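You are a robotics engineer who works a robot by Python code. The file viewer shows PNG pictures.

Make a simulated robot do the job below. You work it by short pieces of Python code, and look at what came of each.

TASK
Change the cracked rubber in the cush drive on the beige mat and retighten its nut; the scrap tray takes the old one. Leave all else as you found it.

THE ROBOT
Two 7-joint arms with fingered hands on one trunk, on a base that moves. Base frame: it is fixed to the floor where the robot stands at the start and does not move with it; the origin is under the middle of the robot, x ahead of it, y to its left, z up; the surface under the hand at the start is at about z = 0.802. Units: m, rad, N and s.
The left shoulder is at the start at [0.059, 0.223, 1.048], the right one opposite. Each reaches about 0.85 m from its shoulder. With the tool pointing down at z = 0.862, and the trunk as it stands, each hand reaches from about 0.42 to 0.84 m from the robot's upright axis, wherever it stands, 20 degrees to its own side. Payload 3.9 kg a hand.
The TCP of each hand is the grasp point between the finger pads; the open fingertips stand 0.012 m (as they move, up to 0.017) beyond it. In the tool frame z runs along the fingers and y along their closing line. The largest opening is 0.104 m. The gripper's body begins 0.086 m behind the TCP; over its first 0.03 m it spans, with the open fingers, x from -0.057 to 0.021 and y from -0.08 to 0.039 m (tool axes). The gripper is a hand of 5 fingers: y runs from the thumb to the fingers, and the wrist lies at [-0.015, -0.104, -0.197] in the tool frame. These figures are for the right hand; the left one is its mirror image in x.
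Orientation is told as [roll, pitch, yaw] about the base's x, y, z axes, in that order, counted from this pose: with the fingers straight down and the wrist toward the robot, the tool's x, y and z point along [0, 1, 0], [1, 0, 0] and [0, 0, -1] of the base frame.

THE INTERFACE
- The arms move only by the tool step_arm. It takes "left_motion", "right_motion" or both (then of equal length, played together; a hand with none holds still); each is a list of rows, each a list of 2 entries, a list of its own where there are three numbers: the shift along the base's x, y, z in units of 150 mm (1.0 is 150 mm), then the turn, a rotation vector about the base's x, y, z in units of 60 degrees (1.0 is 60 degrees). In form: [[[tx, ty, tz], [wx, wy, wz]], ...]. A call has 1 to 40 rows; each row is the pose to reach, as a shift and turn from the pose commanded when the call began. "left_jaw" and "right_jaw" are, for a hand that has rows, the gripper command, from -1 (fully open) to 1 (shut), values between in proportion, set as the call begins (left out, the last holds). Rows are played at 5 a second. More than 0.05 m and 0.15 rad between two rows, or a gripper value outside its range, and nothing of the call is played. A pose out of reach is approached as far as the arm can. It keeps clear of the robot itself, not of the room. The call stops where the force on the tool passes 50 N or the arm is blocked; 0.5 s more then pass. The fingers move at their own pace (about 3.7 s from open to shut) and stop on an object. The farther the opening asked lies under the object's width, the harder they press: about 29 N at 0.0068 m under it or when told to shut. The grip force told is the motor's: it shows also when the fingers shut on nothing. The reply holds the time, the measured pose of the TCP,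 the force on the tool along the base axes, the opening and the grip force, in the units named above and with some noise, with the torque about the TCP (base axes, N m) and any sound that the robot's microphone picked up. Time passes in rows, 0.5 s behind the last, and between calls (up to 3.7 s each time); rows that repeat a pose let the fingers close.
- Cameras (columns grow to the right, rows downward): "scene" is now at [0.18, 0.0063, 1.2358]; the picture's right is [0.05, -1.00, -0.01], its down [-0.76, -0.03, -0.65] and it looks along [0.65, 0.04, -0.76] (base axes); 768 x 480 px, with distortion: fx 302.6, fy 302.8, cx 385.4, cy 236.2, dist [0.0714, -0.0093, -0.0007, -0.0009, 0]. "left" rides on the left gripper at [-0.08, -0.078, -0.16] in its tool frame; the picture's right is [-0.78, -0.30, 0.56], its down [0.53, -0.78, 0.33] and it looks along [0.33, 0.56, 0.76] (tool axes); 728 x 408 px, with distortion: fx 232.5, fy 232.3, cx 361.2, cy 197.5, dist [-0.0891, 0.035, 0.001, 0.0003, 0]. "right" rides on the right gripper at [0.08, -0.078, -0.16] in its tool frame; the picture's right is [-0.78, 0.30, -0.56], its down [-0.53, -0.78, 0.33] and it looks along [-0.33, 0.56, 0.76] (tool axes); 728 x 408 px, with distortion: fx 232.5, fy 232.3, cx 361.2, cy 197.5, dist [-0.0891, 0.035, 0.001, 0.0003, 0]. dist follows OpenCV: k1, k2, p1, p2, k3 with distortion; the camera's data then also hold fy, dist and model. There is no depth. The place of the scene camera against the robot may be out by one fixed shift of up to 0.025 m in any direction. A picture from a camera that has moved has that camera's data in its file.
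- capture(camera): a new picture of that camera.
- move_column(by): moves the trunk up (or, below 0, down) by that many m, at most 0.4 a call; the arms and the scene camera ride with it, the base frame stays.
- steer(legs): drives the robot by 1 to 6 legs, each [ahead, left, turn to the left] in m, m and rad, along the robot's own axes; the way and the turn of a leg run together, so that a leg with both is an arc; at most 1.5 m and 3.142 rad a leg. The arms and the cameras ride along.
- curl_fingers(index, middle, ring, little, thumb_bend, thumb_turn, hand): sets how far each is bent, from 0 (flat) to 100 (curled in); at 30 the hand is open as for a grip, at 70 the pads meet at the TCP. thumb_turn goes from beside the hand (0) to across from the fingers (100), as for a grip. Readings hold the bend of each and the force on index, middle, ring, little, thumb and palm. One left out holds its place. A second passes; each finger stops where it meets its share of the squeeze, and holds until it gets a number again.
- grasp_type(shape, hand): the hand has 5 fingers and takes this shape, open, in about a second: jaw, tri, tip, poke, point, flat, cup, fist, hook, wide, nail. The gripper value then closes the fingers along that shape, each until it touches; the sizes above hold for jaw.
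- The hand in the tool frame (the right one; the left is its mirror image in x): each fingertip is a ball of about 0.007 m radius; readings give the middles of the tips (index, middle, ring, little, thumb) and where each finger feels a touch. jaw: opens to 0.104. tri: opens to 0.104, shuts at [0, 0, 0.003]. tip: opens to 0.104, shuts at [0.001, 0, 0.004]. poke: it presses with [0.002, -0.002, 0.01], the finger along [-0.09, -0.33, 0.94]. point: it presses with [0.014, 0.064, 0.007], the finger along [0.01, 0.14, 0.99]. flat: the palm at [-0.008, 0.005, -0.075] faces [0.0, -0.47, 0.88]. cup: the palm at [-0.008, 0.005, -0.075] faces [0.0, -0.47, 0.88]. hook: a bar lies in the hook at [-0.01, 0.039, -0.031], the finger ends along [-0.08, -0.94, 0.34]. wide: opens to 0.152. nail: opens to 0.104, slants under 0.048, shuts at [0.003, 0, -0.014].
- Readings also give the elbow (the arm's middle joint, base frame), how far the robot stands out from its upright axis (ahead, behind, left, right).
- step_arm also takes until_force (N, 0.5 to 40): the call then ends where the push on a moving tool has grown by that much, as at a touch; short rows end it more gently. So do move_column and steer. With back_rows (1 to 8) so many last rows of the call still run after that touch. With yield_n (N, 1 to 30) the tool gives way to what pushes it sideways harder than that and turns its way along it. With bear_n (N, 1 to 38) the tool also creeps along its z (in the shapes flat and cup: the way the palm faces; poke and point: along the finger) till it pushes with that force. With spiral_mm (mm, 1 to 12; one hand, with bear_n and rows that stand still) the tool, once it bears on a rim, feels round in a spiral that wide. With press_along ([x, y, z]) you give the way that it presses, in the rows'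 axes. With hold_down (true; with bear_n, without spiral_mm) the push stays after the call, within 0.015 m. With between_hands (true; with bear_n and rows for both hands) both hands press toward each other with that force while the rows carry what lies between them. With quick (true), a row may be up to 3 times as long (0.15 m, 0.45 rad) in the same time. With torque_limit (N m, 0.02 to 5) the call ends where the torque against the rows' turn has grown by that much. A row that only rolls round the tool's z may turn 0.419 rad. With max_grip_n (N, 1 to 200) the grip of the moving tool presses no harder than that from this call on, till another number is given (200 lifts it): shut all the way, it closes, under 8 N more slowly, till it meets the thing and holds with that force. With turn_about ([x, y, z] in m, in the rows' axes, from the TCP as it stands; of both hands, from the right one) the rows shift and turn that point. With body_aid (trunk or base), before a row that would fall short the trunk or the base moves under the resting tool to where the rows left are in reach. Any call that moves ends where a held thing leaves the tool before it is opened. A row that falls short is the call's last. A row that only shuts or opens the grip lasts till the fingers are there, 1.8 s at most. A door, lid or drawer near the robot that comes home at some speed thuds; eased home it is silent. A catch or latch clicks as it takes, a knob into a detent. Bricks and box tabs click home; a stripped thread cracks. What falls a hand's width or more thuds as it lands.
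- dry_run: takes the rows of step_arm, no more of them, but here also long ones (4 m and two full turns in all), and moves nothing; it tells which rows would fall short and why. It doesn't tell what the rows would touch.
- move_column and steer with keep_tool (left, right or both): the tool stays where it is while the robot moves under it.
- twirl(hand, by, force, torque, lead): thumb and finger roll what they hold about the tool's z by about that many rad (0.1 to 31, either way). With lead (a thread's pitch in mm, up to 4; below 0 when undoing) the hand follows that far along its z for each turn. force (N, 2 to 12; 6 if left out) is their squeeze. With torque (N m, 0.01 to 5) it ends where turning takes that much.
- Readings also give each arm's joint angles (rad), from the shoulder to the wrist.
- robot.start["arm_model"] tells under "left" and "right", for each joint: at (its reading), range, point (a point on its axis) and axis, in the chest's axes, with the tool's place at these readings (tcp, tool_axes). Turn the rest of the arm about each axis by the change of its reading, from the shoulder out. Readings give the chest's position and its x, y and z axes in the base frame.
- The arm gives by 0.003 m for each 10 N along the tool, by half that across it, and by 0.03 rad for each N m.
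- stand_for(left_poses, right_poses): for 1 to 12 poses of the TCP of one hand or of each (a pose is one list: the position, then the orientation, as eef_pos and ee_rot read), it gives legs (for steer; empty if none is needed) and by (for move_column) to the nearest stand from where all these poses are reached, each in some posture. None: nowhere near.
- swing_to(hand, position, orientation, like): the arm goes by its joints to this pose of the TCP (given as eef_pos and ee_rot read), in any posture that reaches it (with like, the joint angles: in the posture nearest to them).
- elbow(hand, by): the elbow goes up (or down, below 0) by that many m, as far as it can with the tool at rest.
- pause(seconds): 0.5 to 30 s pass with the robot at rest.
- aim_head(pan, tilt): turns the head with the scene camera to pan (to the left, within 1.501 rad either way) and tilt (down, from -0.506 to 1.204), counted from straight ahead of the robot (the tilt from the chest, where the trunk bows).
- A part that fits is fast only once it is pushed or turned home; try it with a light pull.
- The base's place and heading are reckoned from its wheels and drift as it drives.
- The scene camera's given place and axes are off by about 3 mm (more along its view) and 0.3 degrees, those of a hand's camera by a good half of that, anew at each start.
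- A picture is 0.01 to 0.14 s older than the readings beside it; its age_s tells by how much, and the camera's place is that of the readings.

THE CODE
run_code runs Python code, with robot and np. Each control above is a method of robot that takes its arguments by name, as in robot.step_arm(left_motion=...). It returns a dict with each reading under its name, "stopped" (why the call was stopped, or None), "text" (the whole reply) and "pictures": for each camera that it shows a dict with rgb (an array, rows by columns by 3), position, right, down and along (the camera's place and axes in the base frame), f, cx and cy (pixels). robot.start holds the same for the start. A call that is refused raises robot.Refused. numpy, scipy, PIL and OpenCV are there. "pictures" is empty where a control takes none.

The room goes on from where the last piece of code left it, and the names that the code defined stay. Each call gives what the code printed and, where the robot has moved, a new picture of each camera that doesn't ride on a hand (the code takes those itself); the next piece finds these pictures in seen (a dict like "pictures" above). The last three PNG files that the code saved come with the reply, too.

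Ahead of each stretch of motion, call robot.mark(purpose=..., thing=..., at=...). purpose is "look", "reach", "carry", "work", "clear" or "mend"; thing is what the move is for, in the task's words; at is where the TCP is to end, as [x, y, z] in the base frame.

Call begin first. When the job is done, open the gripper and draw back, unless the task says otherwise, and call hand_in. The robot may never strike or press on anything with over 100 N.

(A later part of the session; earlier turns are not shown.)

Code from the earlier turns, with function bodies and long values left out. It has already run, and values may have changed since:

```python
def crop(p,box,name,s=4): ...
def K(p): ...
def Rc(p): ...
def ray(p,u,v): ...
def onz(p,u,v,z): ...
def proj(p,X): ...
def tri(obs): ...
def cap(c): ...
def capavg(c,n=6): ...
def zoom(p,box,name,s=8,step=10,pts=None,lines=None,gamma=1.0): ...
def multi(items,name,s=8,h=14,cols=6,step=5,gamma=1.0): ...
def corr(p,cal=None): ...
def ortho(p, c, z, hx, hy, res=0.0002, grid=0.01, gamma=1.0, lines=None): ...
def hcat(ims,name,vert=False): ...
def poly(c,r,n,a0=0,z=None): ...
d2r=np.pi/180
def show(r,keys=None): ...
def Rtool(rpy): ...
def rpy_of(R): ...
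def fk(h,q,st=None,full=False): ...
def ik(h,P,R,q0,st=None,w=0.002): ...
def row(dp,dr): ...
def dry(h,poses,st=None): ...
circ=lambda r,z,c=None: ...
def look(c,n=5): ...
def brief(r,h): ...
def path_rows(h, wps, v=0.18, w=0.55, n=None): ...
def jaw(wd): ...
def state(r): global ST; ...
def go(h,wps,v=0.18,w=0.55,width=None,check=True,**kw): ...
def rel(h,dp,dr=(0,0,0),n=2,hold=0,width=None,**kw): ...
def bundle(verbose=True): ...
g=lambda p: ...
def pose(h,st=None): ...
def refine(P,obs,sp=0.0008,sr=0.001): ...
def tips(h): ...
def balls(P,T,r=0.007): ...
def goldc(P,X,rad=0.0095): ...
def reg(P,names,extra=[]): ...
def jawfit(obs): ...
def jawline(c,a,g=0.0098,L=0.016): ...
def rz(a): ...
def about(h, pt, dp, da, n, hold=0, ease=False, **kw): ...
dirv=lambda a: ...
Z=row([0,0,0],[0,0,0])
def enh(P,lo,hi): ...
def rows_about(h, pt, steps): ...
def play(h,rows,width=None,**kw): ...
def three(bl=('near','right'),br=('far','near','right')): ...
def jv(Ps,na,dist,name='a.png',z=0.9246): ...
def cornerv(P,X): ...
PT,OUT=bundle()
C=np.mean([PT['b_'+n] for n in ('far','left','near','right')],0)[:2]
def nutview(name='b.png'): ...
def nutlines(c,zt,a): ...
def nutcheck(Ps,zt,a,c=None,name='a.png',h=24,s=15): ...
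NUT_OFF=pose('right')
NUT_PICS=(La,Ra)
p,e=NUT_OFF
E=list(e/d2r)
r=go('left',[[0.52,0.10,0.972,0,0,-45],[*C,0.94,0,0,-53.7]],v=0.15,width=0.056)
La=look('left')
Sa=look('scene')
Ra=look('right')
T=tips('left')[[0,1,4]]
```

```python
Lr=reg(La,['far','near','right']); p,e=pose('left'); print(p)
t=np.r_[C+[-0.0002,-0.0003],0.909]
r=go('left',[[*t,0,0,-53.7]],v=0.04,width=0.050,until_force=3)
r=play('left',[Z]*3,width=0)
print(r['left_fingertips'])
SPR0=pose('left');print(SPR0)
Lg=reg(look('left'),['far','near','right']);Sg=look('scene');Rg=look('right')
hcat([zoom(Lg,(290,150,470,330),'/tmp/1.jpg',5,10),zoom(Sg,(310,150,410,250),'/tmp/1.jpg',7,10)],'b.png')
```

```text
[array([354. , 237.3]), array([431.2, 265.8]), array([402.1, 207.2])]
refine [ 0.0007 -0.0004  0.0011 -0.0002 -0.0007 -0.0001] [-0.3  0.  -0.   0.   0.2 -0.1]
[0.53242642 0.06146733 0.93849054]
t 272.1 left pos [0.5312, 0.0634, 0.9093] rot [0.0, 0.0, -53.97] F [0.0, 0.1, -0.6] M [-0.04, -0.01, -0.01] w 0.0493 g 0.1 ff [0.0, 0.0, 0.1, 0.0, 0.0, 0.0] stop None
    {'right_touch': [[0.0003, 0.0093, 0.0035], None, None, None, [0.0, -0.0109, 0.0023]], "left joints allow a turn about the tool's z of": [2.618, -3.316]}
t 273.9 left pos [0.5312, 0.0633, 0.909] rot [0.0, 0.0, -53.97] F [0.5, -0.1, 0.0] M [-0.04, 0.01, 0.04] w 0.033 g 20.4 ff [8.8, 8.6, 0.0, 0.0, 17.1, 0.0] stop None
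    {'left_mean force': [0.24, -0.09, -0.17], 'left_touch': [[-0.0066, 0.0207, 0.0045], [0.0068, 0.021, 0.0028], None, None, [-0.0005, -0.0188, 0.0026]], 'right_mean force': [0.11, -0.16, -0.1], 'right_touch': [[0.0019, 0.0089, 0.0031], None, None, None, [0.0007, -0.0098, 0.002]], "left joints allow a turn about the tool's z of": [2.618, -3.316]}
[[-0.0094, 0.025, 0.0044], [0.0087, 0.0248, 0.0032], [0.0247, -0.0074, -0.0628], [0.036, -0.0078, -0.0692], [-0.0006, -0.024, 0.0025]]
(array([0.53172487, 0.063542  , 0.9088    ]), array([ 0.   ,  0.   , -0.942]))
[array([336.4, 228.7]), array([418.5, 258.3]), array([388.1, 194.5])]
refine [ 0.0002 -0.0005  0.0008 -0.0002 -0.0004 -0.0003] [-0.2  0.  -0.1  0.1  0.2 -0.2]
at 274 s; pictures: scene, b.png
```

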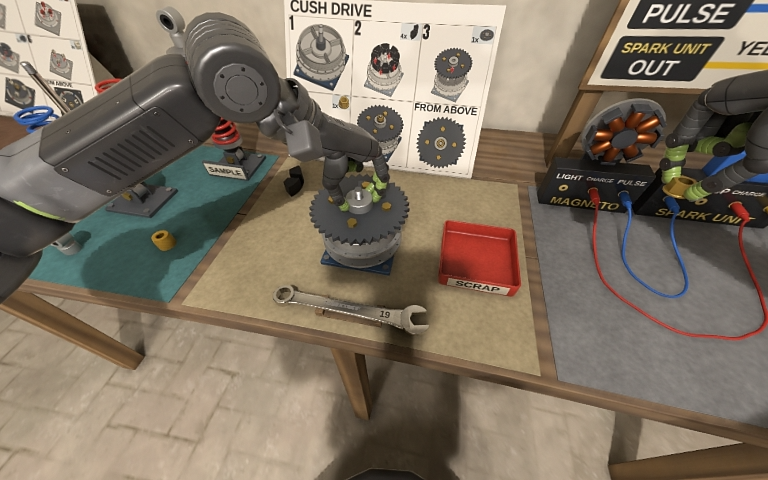

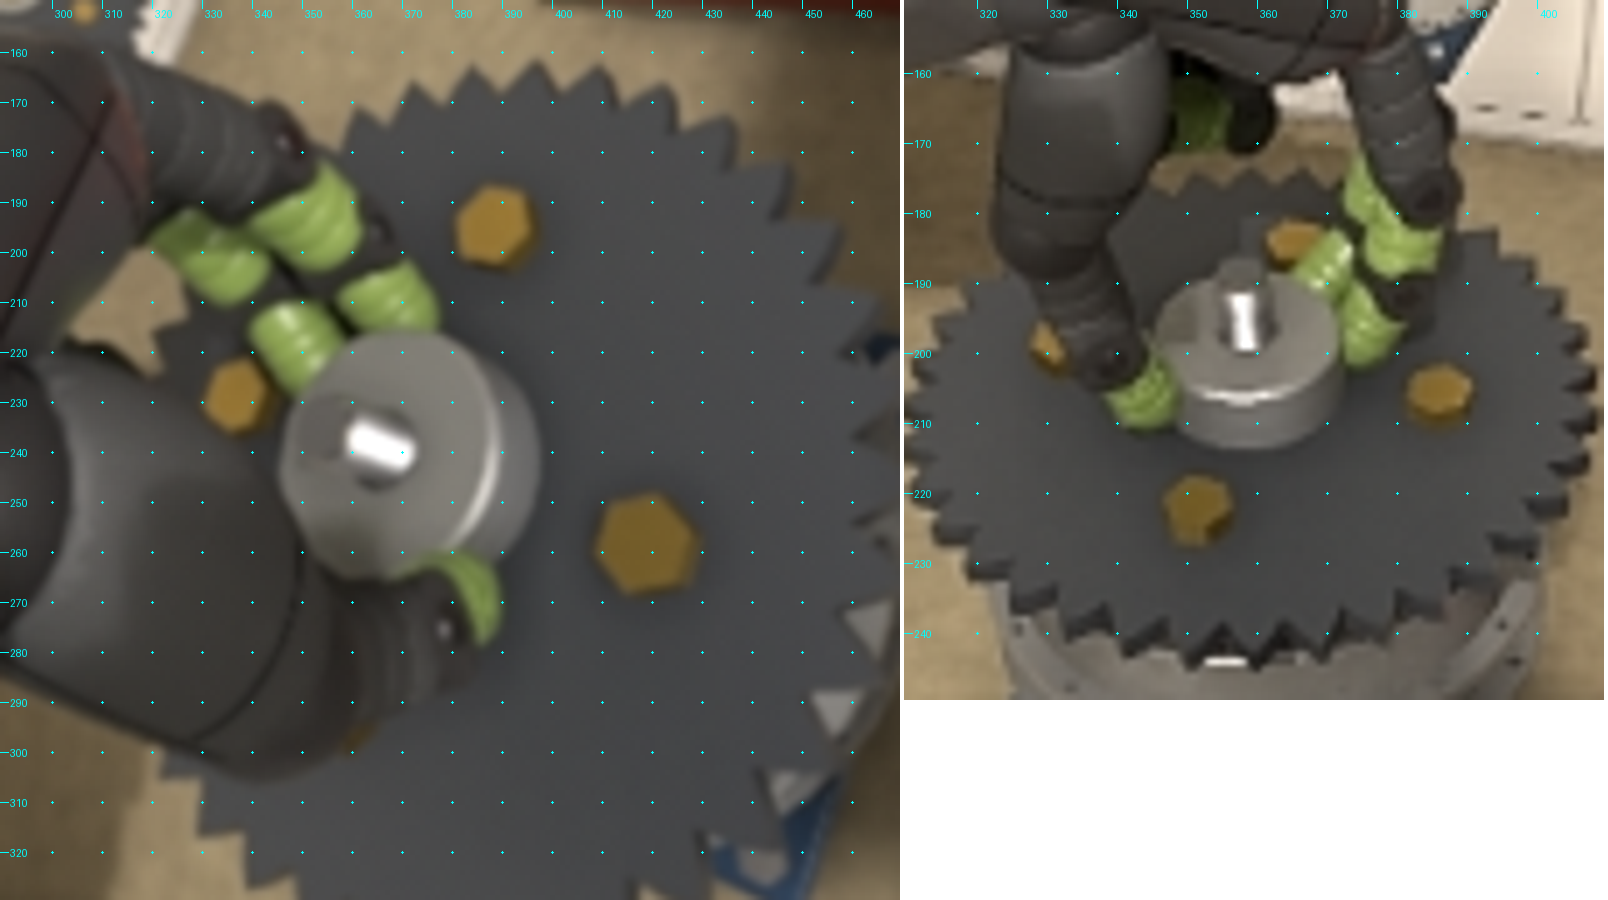

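```python
robot.mark(purpose='carry',thing='sprocket',at=[0.525,0.23,0.845])
r=play('left',[row([0,0,z],[0,0,0]) for z in (0.001,0.003,0.006,0.010,0.015,0.020,0.025,0.030)],until_force=20)
La=look('left');Sa=look('scene');Ra=look('right')
hcat([zoom(La,(290,150,470,330),'/tmp/1.jpg',4,10),zoom(Sa,(300,140,420,280),'/tmp/1.jpg',6,10)],'b.png');zoom(Ra,(20,0,240,110),'a.png',6,gamma=0.6)
```

```text
t 276.0 left pos [0.5337, 0.0649, 0.9402] rot [0.0, 0.06, -53.97] F [-0.4, 0.0, -9.9] M [0.04, 0.01, -0.02] w 0.03 g 29.2 ff [13.2, 13.1, 0.0, 0.0, 24.5, 0.0] stop None
    {'left_touch': [[-0.0069, 0.021, 0.0041], [0.0063, 0.0212, 0.0042], None, None, [-0.0008, -0.0182, 0.0029]], 'right_touch': [[0.0015, 0.0094, 0.0027], None, None, None, [-0.0002, -0.0106, 0.0021]], "left joints allow a turn about the tool's z of": [2.094, -3.316]}
at 276 s; pictures: scene, b.png, a.png
```

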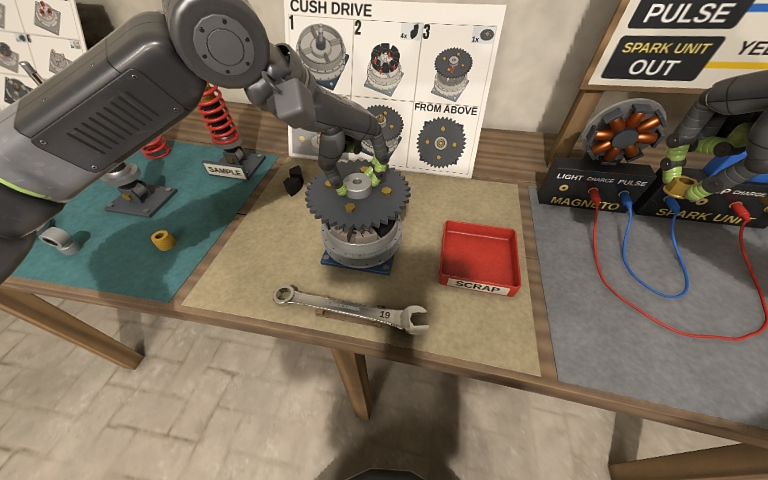

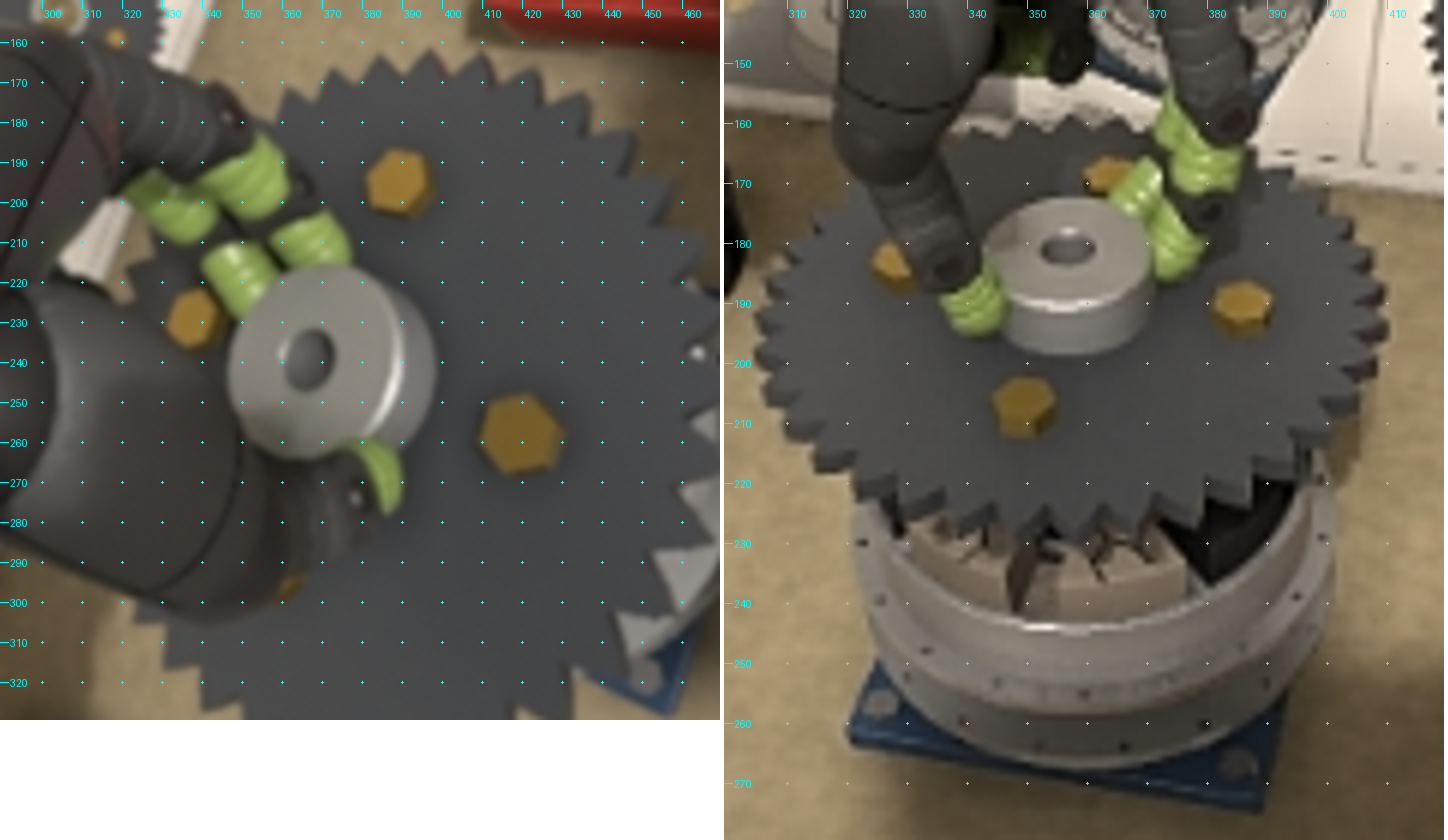

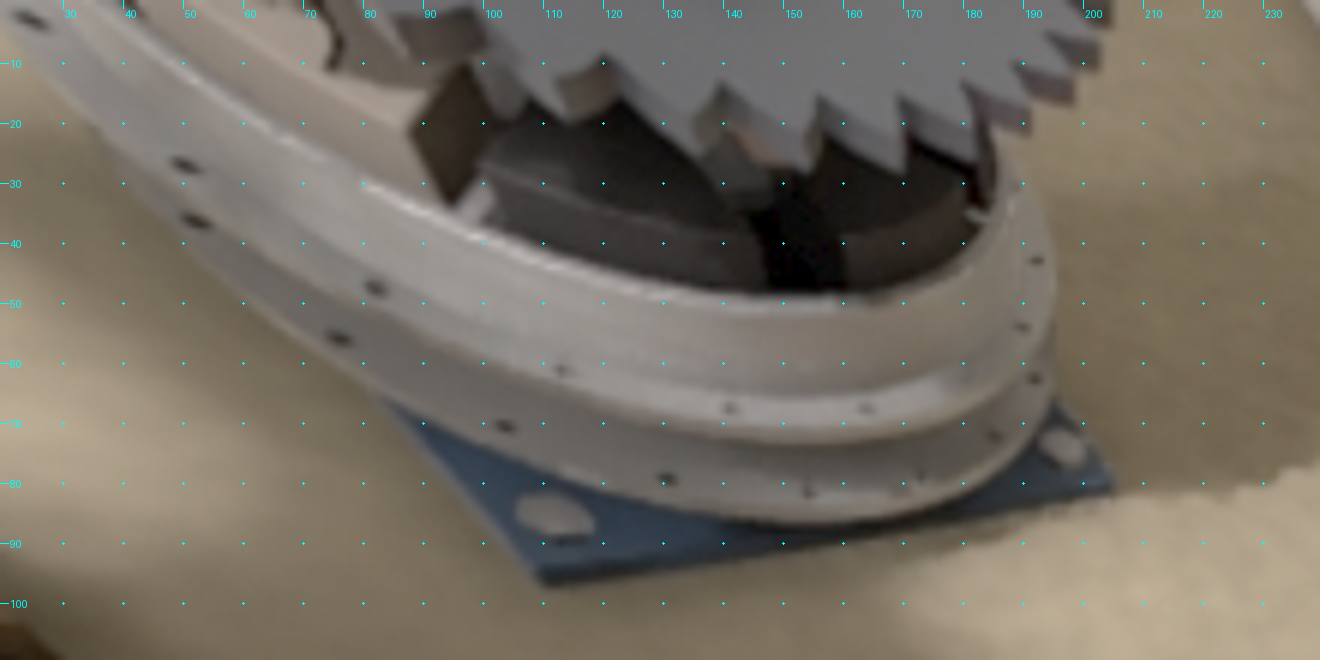

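```python
p,e=pose('left'); E=list(e/d2r); print(p); SPR1=pose('left')
r=go('left',[[p[0]-0.0005,p[1]-0.0005,0.96,*E],[p[0]-0.0005,p[1]-0.0005,0.982,*E],[0.532,0.085,0.993,*E],[0.527,0.18,0.985,*E],[0.525,0.228,0.94,*E],[0.525,0.23,0.868,*E]],v=0.11)
La=look('left');Sa=look('scene');Ra=look('right')
hcat([zoom(La,(290,150,470,330),'/tmp/1.jpg',4,10),zoom(Sa,(190,160,420,290),'/tmp/1.jpg',4,10)],'b.png');crop(La,(0,0,728,408),'l.png',2)
```

```text
[0.53272781 0.06435671 0.94016124]
t 280.1 left pos [0.5247, 0.2303, 0.8679] rot [-0.11, 0.0, -53.97] F [0.4, 0.8, -8.9] M [-0.01, 0.05, 0.02] w 0.03 g 28.9 ff [13.3, 13.1, 0.0, 0.0, 24.5, 0.0] stop None
    {'left_touch': [[-0.0075, 0.0204, 0.0035], [0.0079, 0.0206, 0.0042], None, None, [-0.0016, -0.0187, 0.0034]], 'right_touch': [[0.0002, 0.0094, 0.0028], None, None, None, [-0.0004, -0.01, 0.0019]], "left joints allow a turn about the tool's z of": [2.618, -3.142]}
at 280 s; pictures: scene, b.png, l.png
```

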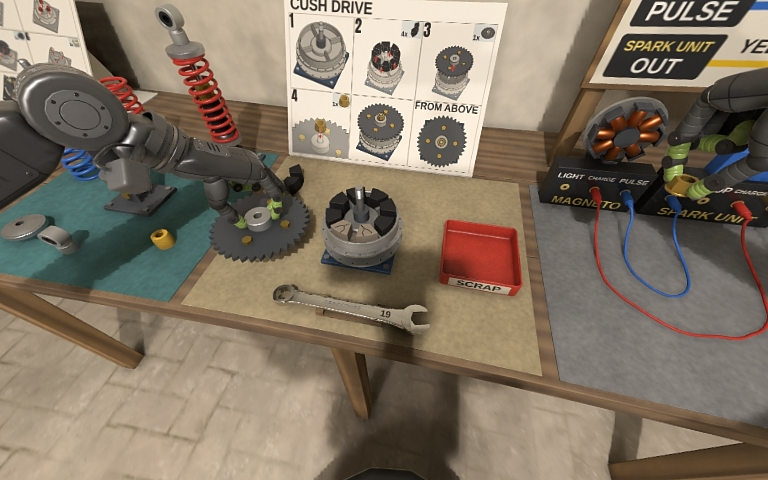

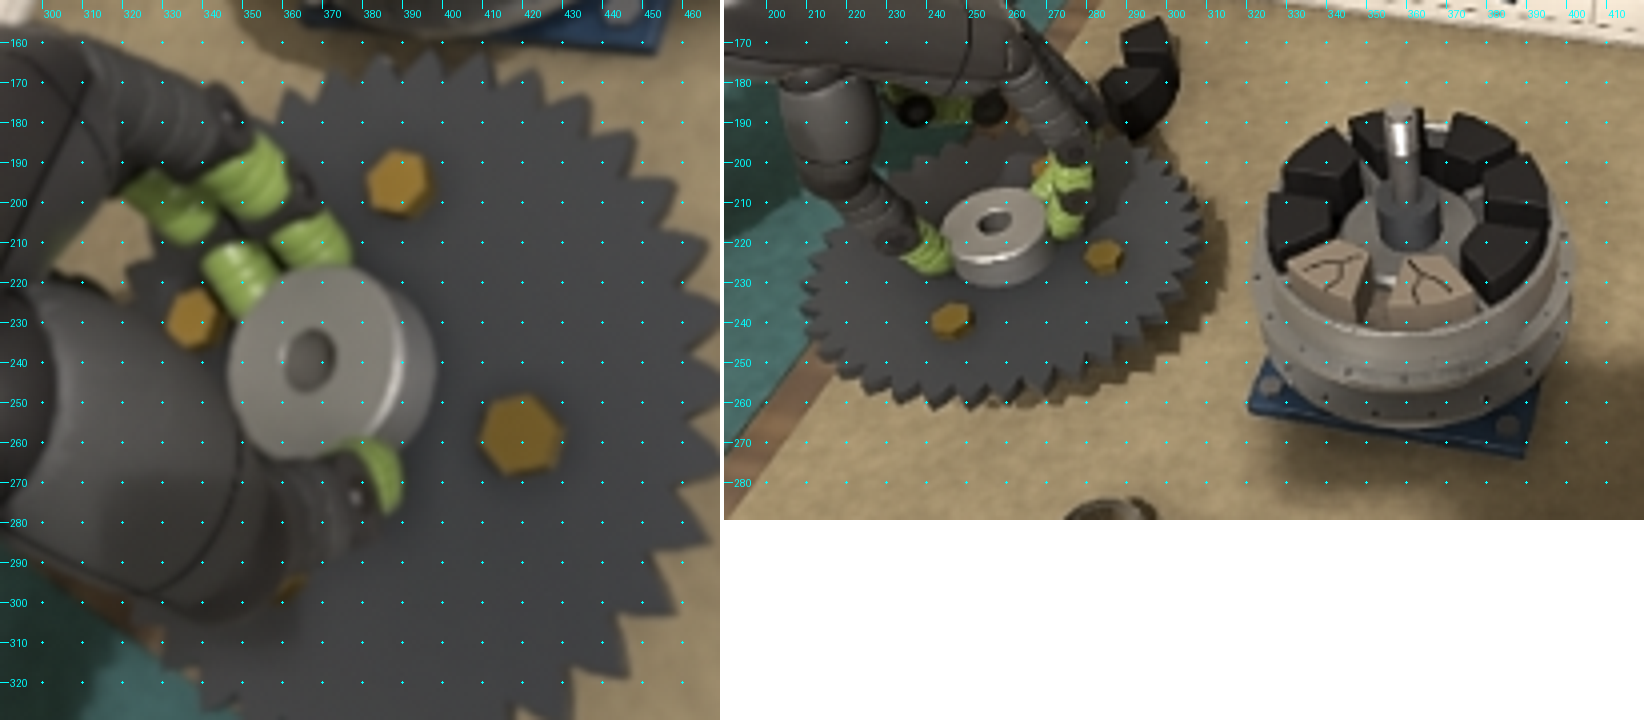

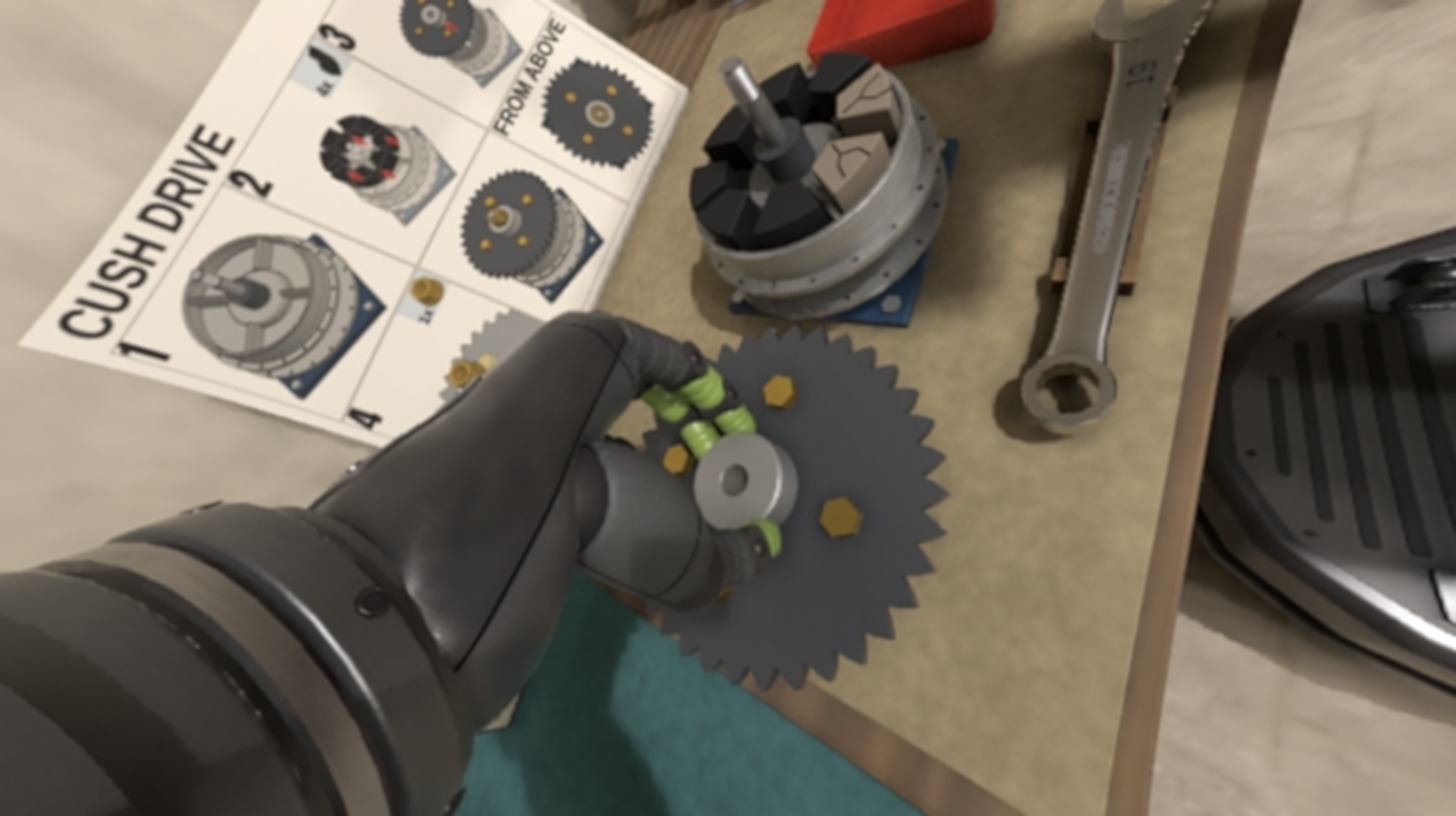

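```python
LH,SH,RH=look('left',12),look('scene',12),look('right',12)
r=play('left',[row([0,0,-z],[0,0,0]) for z in np.r_[0.005,0.010,0.015,np.arange(0.018,0.046,0.0025)]],until_force=8)
SPR_MAT=pose('left');print(SPR_MAT)
```

```text
t 282.3 left pos [0.5254, 0.2299, 0.8463] rot [-0.11, 0.0, -53.97] F [-0.1, 0.5, -7.6] M [-0.02, -0.02, -0.02] w 0.0297 g 28.9 ff [13.4, 13.7, 0.0, 0.0, 26.0, 0.1] stop stopped in row 9 (left hand): the force on the tool changed by as much as was asked; the commanded pose now lies on the row's line, as far along as the tool got
    {'left_touch': [[-0.0077, 0.021, 0.0037], [0.007, 0.0209, 0.0043], None, None, [-0.0017, -0.0189, 0.0028]], 'right_touch': [[0.0012, 0.0089, 0.0036], None, None, None, [0.0004, -0.0098, 0.0021]], "left joints allow a turn about the tool's z of": [2.793, -3.142], 'stopped in row 9 (left hand)': "the force on the tool changed by as much as was asked; the commanded pose now lies on the row's line, as far along as the tool got"}
(array([0.52464541, 0.22894784, 0.84596916]), array([-0.002,  0.   , -0.942]))
at 282 s; pictures: scene
```

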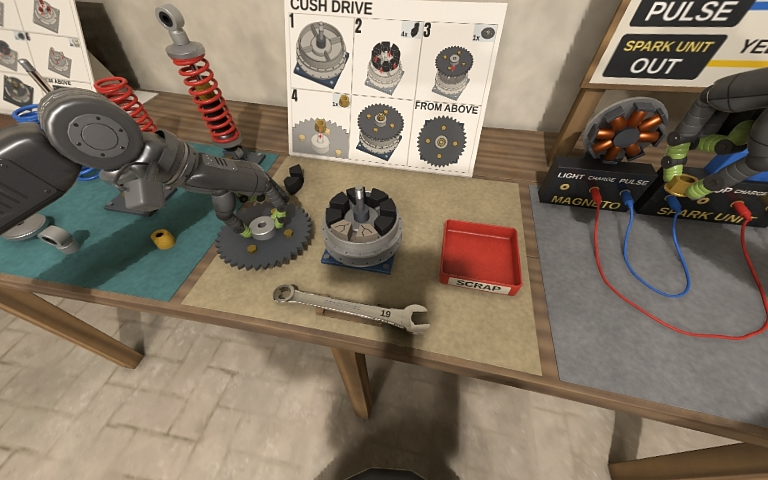

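```python
robot.mark(purpose='clear',thing='sprocket',at=[0.525,0.23,0.845])
r=play('left',[row([0,0,-0.0015],[0,0,0])]*2,width=0.052)
SPR_MAT=pose('left');print(SPR_MAT)
LM=look('left',12); SM=look('scene',12)
zoom(LH,(335,15,490,170),'a.png',8,10,gamma=0.55,pts=[PT[k] for k in ('b_stud','plL','plR')]);zoom(SH,(312,178,412,280),'b.png',11,10,gamma=0.55,pts=[PT[k] for k in ('b_stud','plL','plR')]);crop(LM,(0,0,728,408),'l.png',2)
```

```text
t 283.2 left pos [0.524, 0.2294, 0.8439] rot [0.0, -0.11, -53.97] F [0.9, 0.6, 0.5] M [0.03, 0.03, 0.0] w 0.0395 g 0.1 ff [0.1, 0.1, 0.0, 0.0, 0.9, 0.0] stop None
    {'left_touch': [None, None, None, None, [-0.0036, -0.0282, 0.0093]], 'right_touch': [[0.001, 0.0088, 0.0033], None, None, None, [-0.0001, -0.0112, 0.0017]], "left joints allow a turn about the tool's z of": [2.793, -3.142]}
(array([0.52416894, 0.22881266, 0.84437776]), array([ 0.   , -0.002, -0.942]))
at 283 s; pictures: scene, a.png, b.png, l.png
```

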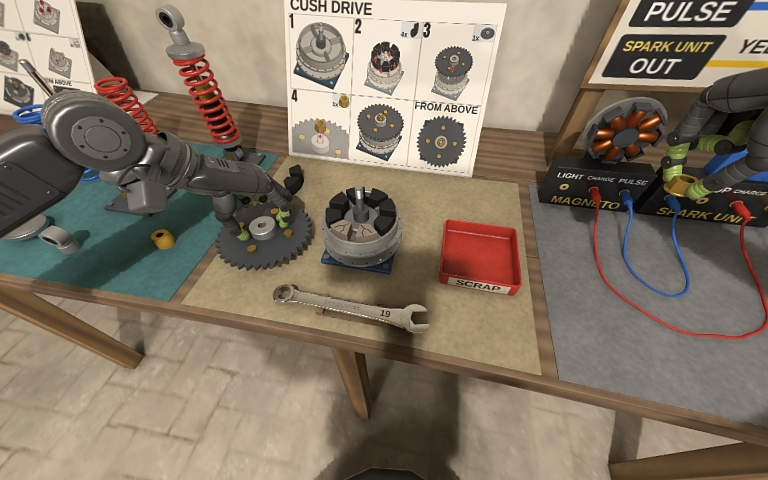

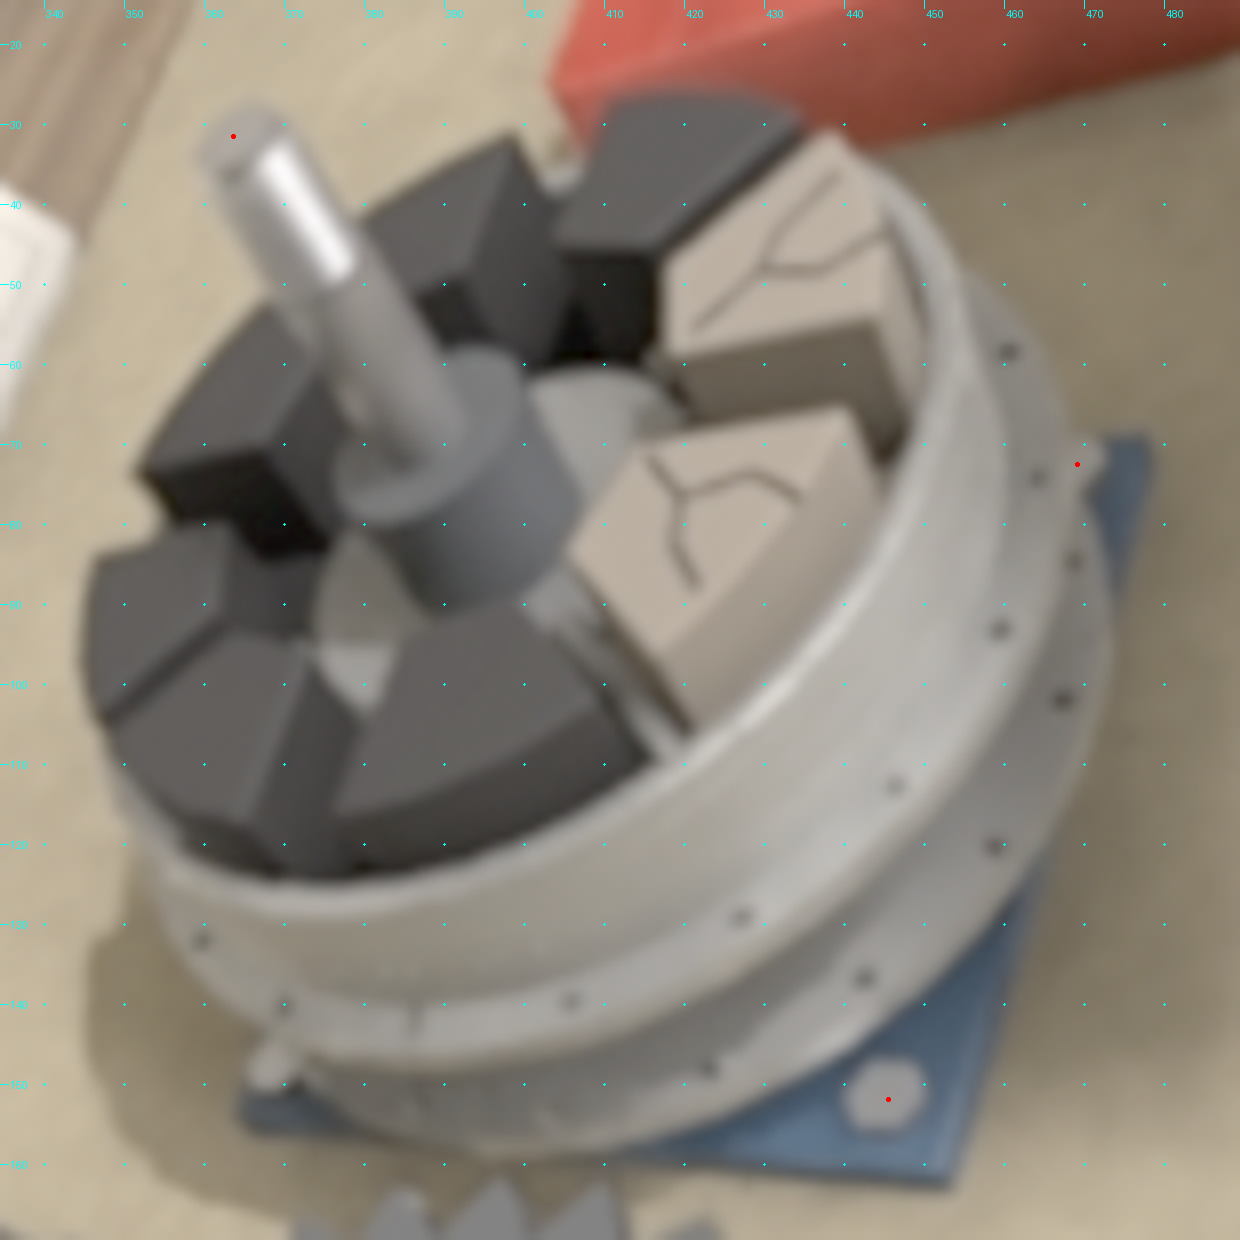

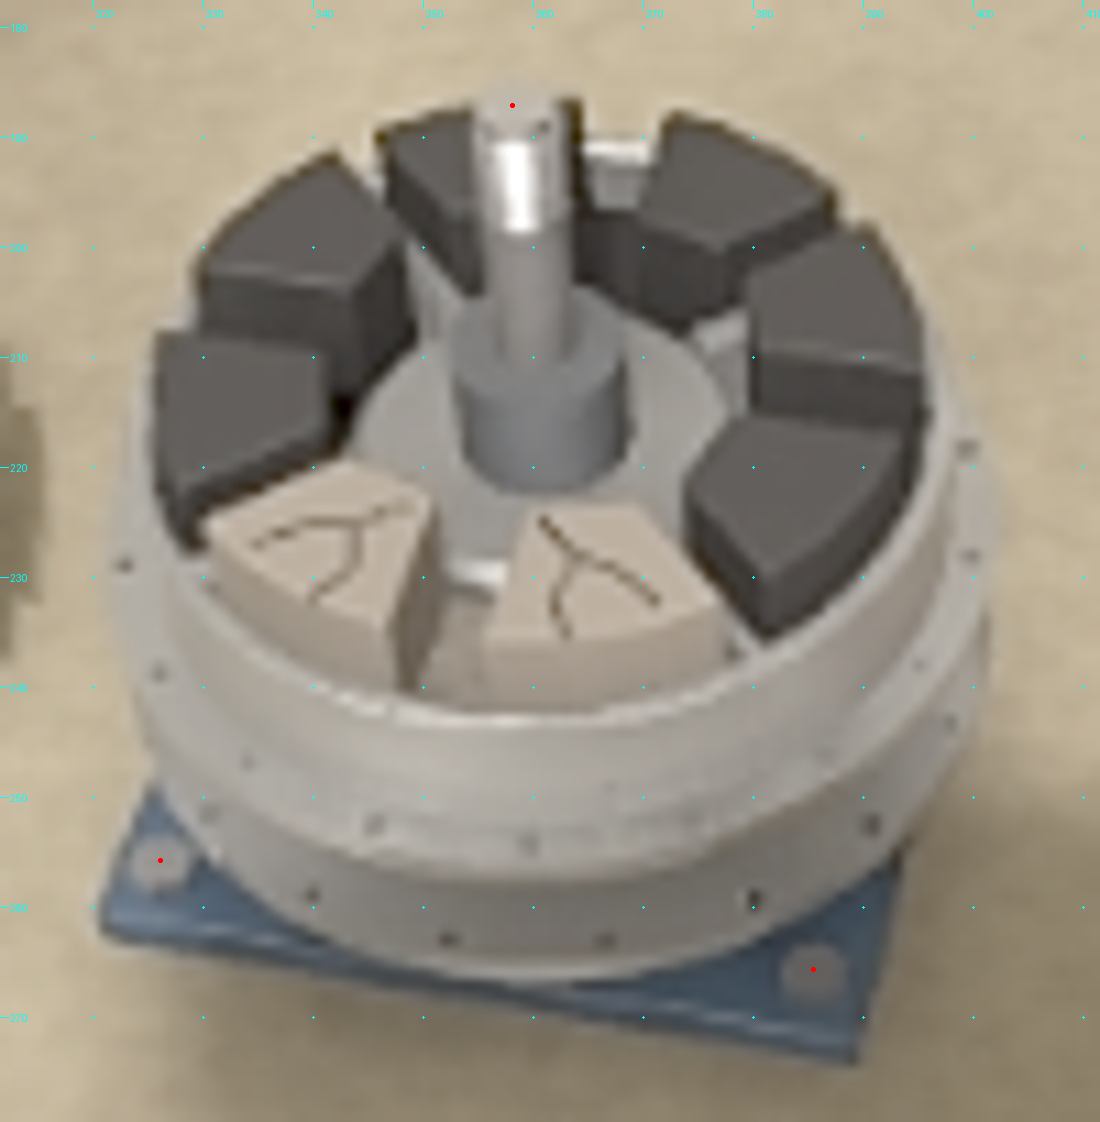

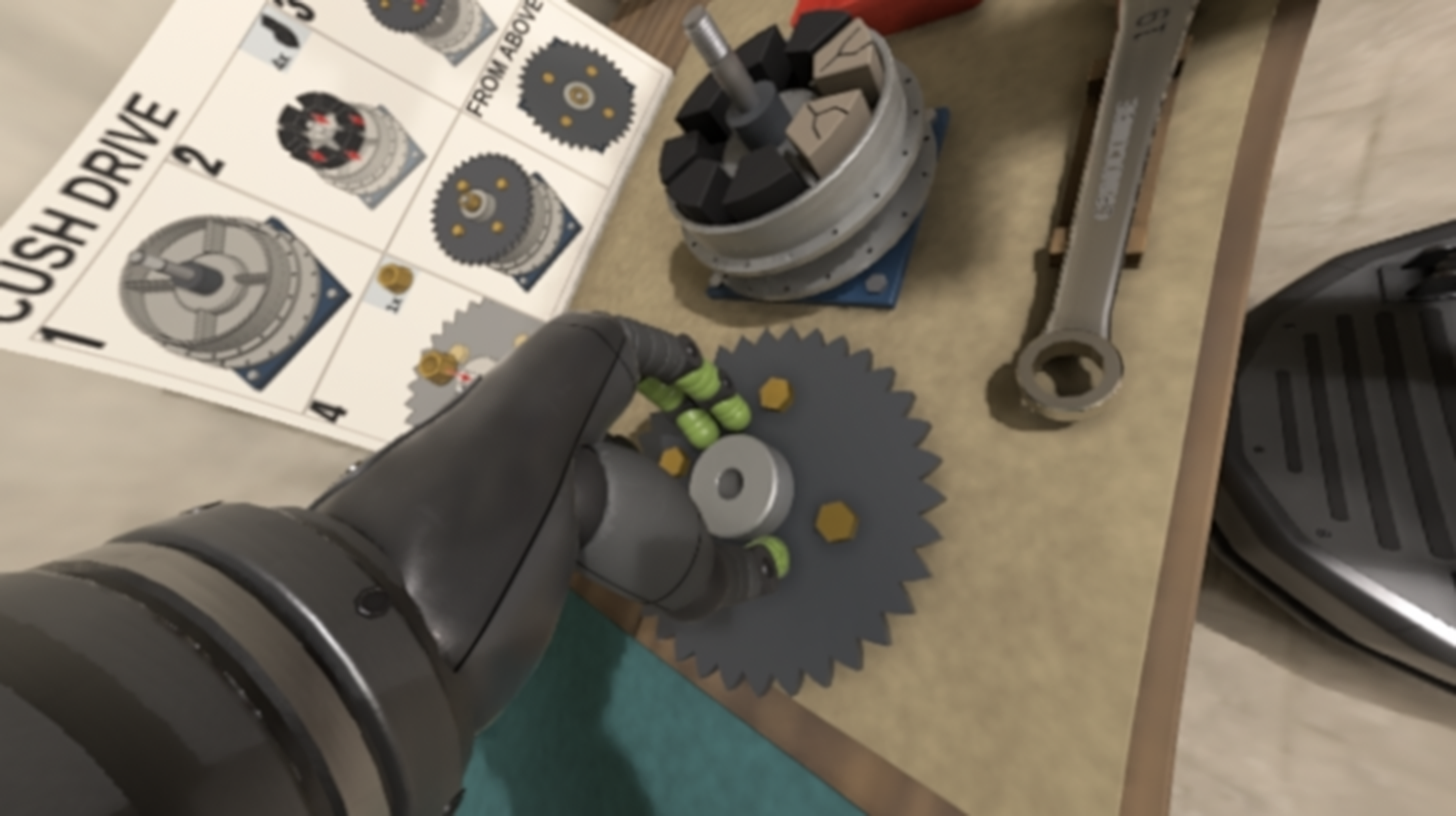

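```python
LH=refine(LH,[(PT['b_stud'],(364.2,31.2)),(PT['plL'],(445,151)),(PT['plR'],(468.6,72.5))]); SH=refine(SH,[(PT['b_stud'],(358.3,186.9)),(PT['plL'],(326,255.5)),(PT['plR'],(385.3,265.5))])
RB=dict(Lis=((414,69.5),(350.8,222)),Lie=((405.5,83),(342.3,219.2)),Loe=((416,97),(330,224.8)),Los=((440,65.2),(346.5,234.3)),Ris=((418.5,59.3),(359,223)),Rie=((417,46.5),(368.8,223.2)),Roe=((438,30.5),(377.3,232.3)),Ros=((443.8,53.8),(355.4,235.7)),cL=((419.8,76.5),(343.6,225)),cR=((429.8,48),(363.9,228.4)))
for k,(a,b) in RB.items():
    X,e=tri([(LH,*a),(SH,*b)]); d=X[:2]-C; l=rz(-171.3)[:2,:2]@d; PT['old_'+k]=X; print(k,X.round(4),'r',np.hypot(*d).round(4),'local',l.round(4),e)
def rubber(c,a,zt,ri=0.0295,ro=0.0535,sl=0.0065,gp=0.0035,H=0.026,side=True):
    out=[]
    for sg in (1,-1):
        ai=np.linspace(np.arcsin(sl/ri),np.pi/4-np.arcsin(gp/ri),5); ao=np.linspace(np.pi/4-np.arcsin(gp/ro),np.arcsin(sl/ro),8)
        L=[np.r_[c[:2],zt]+ri*dirv(a+sg*x/d2r) for x in ai]+[np.r_[c[:2],zt]+ro*dirv(a+sg*x/d2r) for x in ao]
        out.append(L+L[:1])
        if side: out+=[[L[i],L[i]-[0,0,H]] for i in (0,4,5,12)]
    return out
ln=sum([rubber(C,171.3+90*k,0.888,side=False) for k in range(4)],[])+[circ(0.060,0.8745),circ(0.056,0.8745),circ(0.0125,0.888),circ(0.0125,0.868),circ(0.028,0.868)]
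zoom(LH,(335,15,490,170),'a.png',8,10,gamma=0.55,lines=ln);zoom(SH,(312,178,412,280),'b.png',11,10,gamma=0.55,lines=ln)
```

```text
refine [-0.0005  0.001   0.0005 -0.0001  0.0005  0.0001] [-0.4  0.1  0.3  0.3  0.2 -0.2]
refine [-0.0001  0.     -0.0001 -0.0002  0.0001  0.0001] [-0.2  0.   0.1  0.1  0.2 -0. ]
Lis [0.5026 0.0737 0.8854] r 0.0316 local [ 0.0309 -0.0068] [array([0.2, 0.1]), array([ 0. , -0.1])]
Lie [0.5084 0.0876 0.8853] r 0.0346 local [ 0.0272 -0.0214] [array([0.5, 0.2]), array([ 0.1, -0.3])]
Loe [0.4967 0.105  0.8838] r 0.0554 local [ 0.0414 -0.0368] [array([0., 0.]), array([ 0., -0.])]
Los [0.4785 0.0771 0.8847] r 0.0556 local [ 0.0552 -0.0065] [array([0.4, 0.2]), array([ 0.1, -0.3])]
Ris [0.5009 0.0611 0.8848] r 0.0312 local [0.0306 0.0059] [array([-0.4, -0.2]), array([-0. ,  0.2])]
Rie [0.5028 0.0459 0.8856] r 0.0336 local [0.0265 0.0207] [array([1.3, 0.6]), array([ 0.2, -0.9])]
Roe [0.4853 0.0318 0.8843] r 0.0559 local [0.0417 0.0372] [array([0.7, 0.3]), array([ 0.1, -0.5])]
Ros [0.477  0.0638 0.8838] r 0.0551 local [0.0547 0.0069] [array([0.4, 0.2]), array([ 0.1, -0.2])]
cL [0.4959 0.0839 0.8852] r 0.0422 local [ 0.0391 -0.0158] [array([-0., -0.]), array([-0.,  0.])]
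cR [0.4906 0.0525 0.8853] r 0.0427 local [0.0396 0.0161] [array([0.2, 0.1]), array([ 0. , -0.2])]
at 283 s; pictures: a.png, b.png
```

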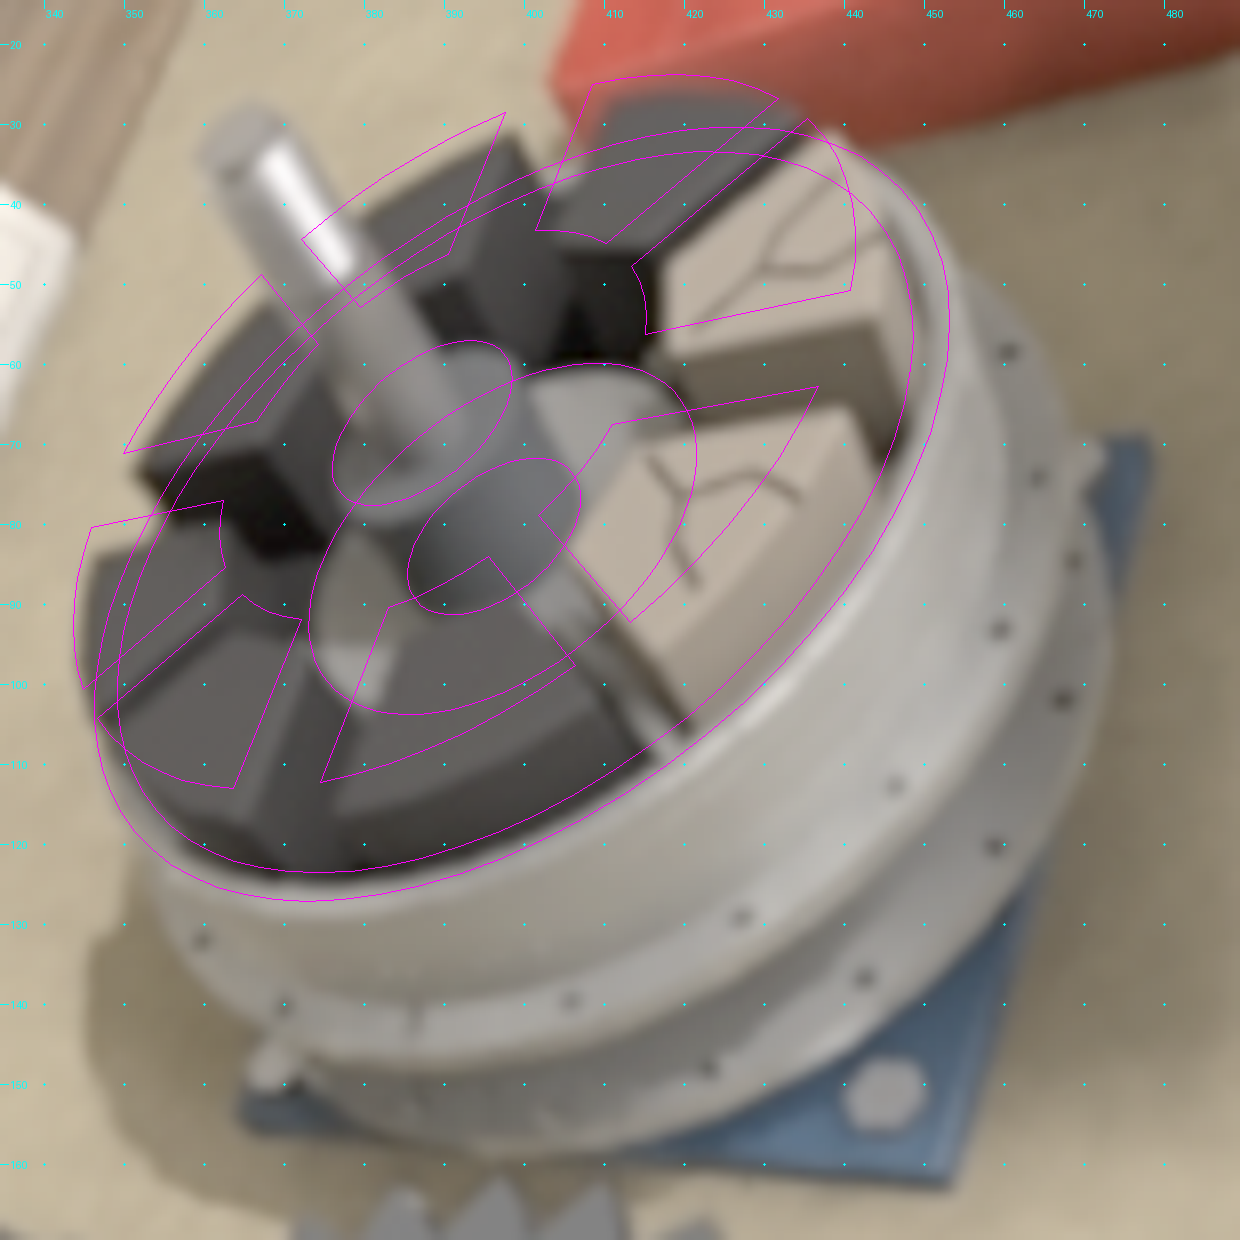

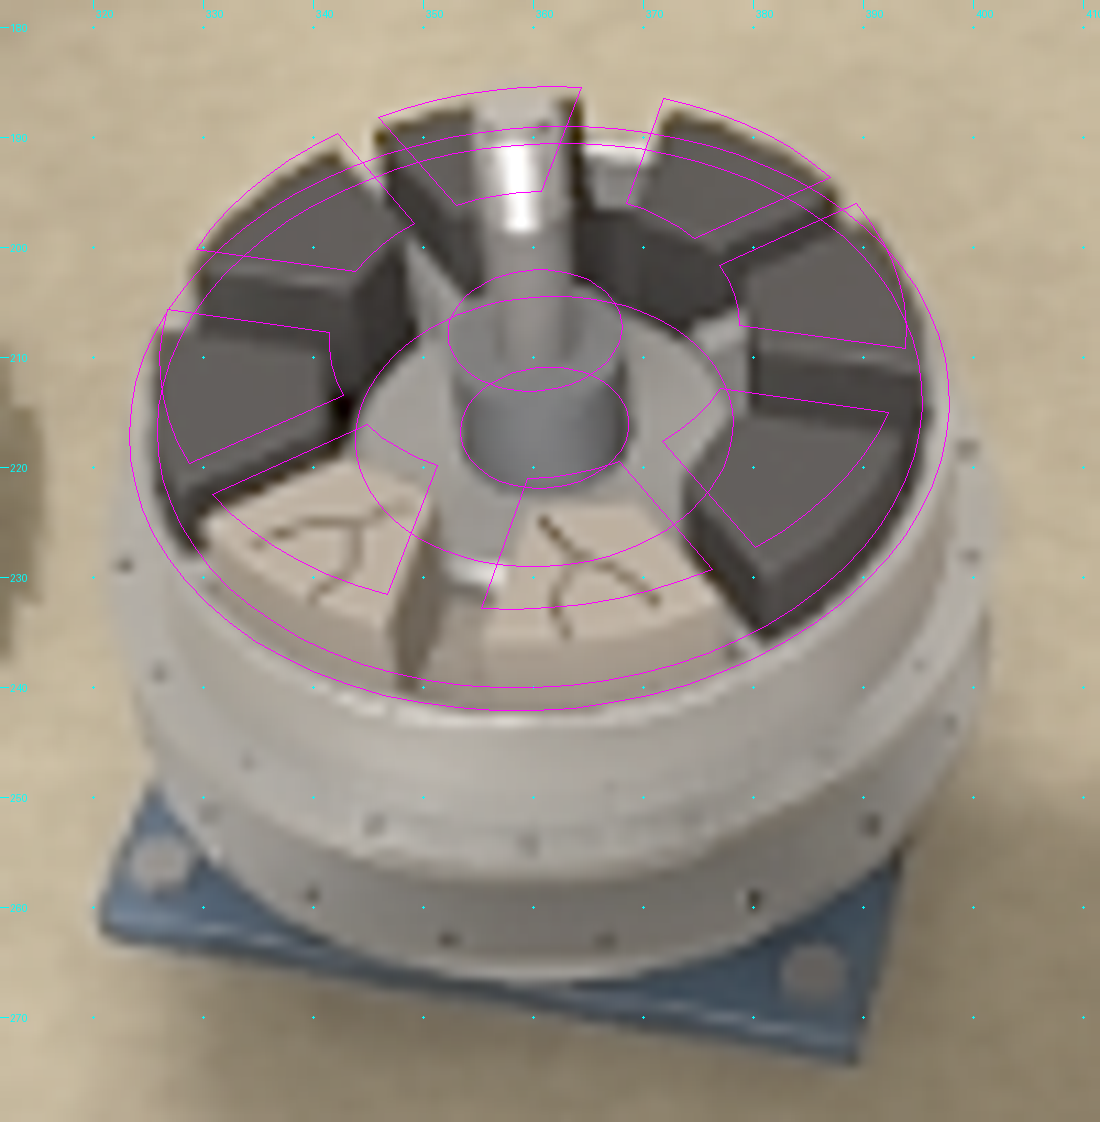

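```python
Ln,Rn=NUT_PICS
Sx=look('scene',12); Rx=look('right',12)
hcat([zoom(Ln,(450,0,610,100),'/tmp/1.jpg',6,10,gamma=0.6),zoom(Rx,(330,150,460,310),'/tmp/1.jpg',5,10,gamma=0.6)],'a.png')
hcat([zoom(Sx,(640,70,768,215),'/tmp/1.jpg',6,10,gamma=0.6),zoom(Sg,(305,110,415,225),'/tmp/1.jpg',7,10,gamma=0.6)],'b.png')
zoom(Lg,(280,140,420,320),'c.png',6,10,gamma=0.6)
```

```text
at 283 s; pictures: a.png, b.png, c.png
```

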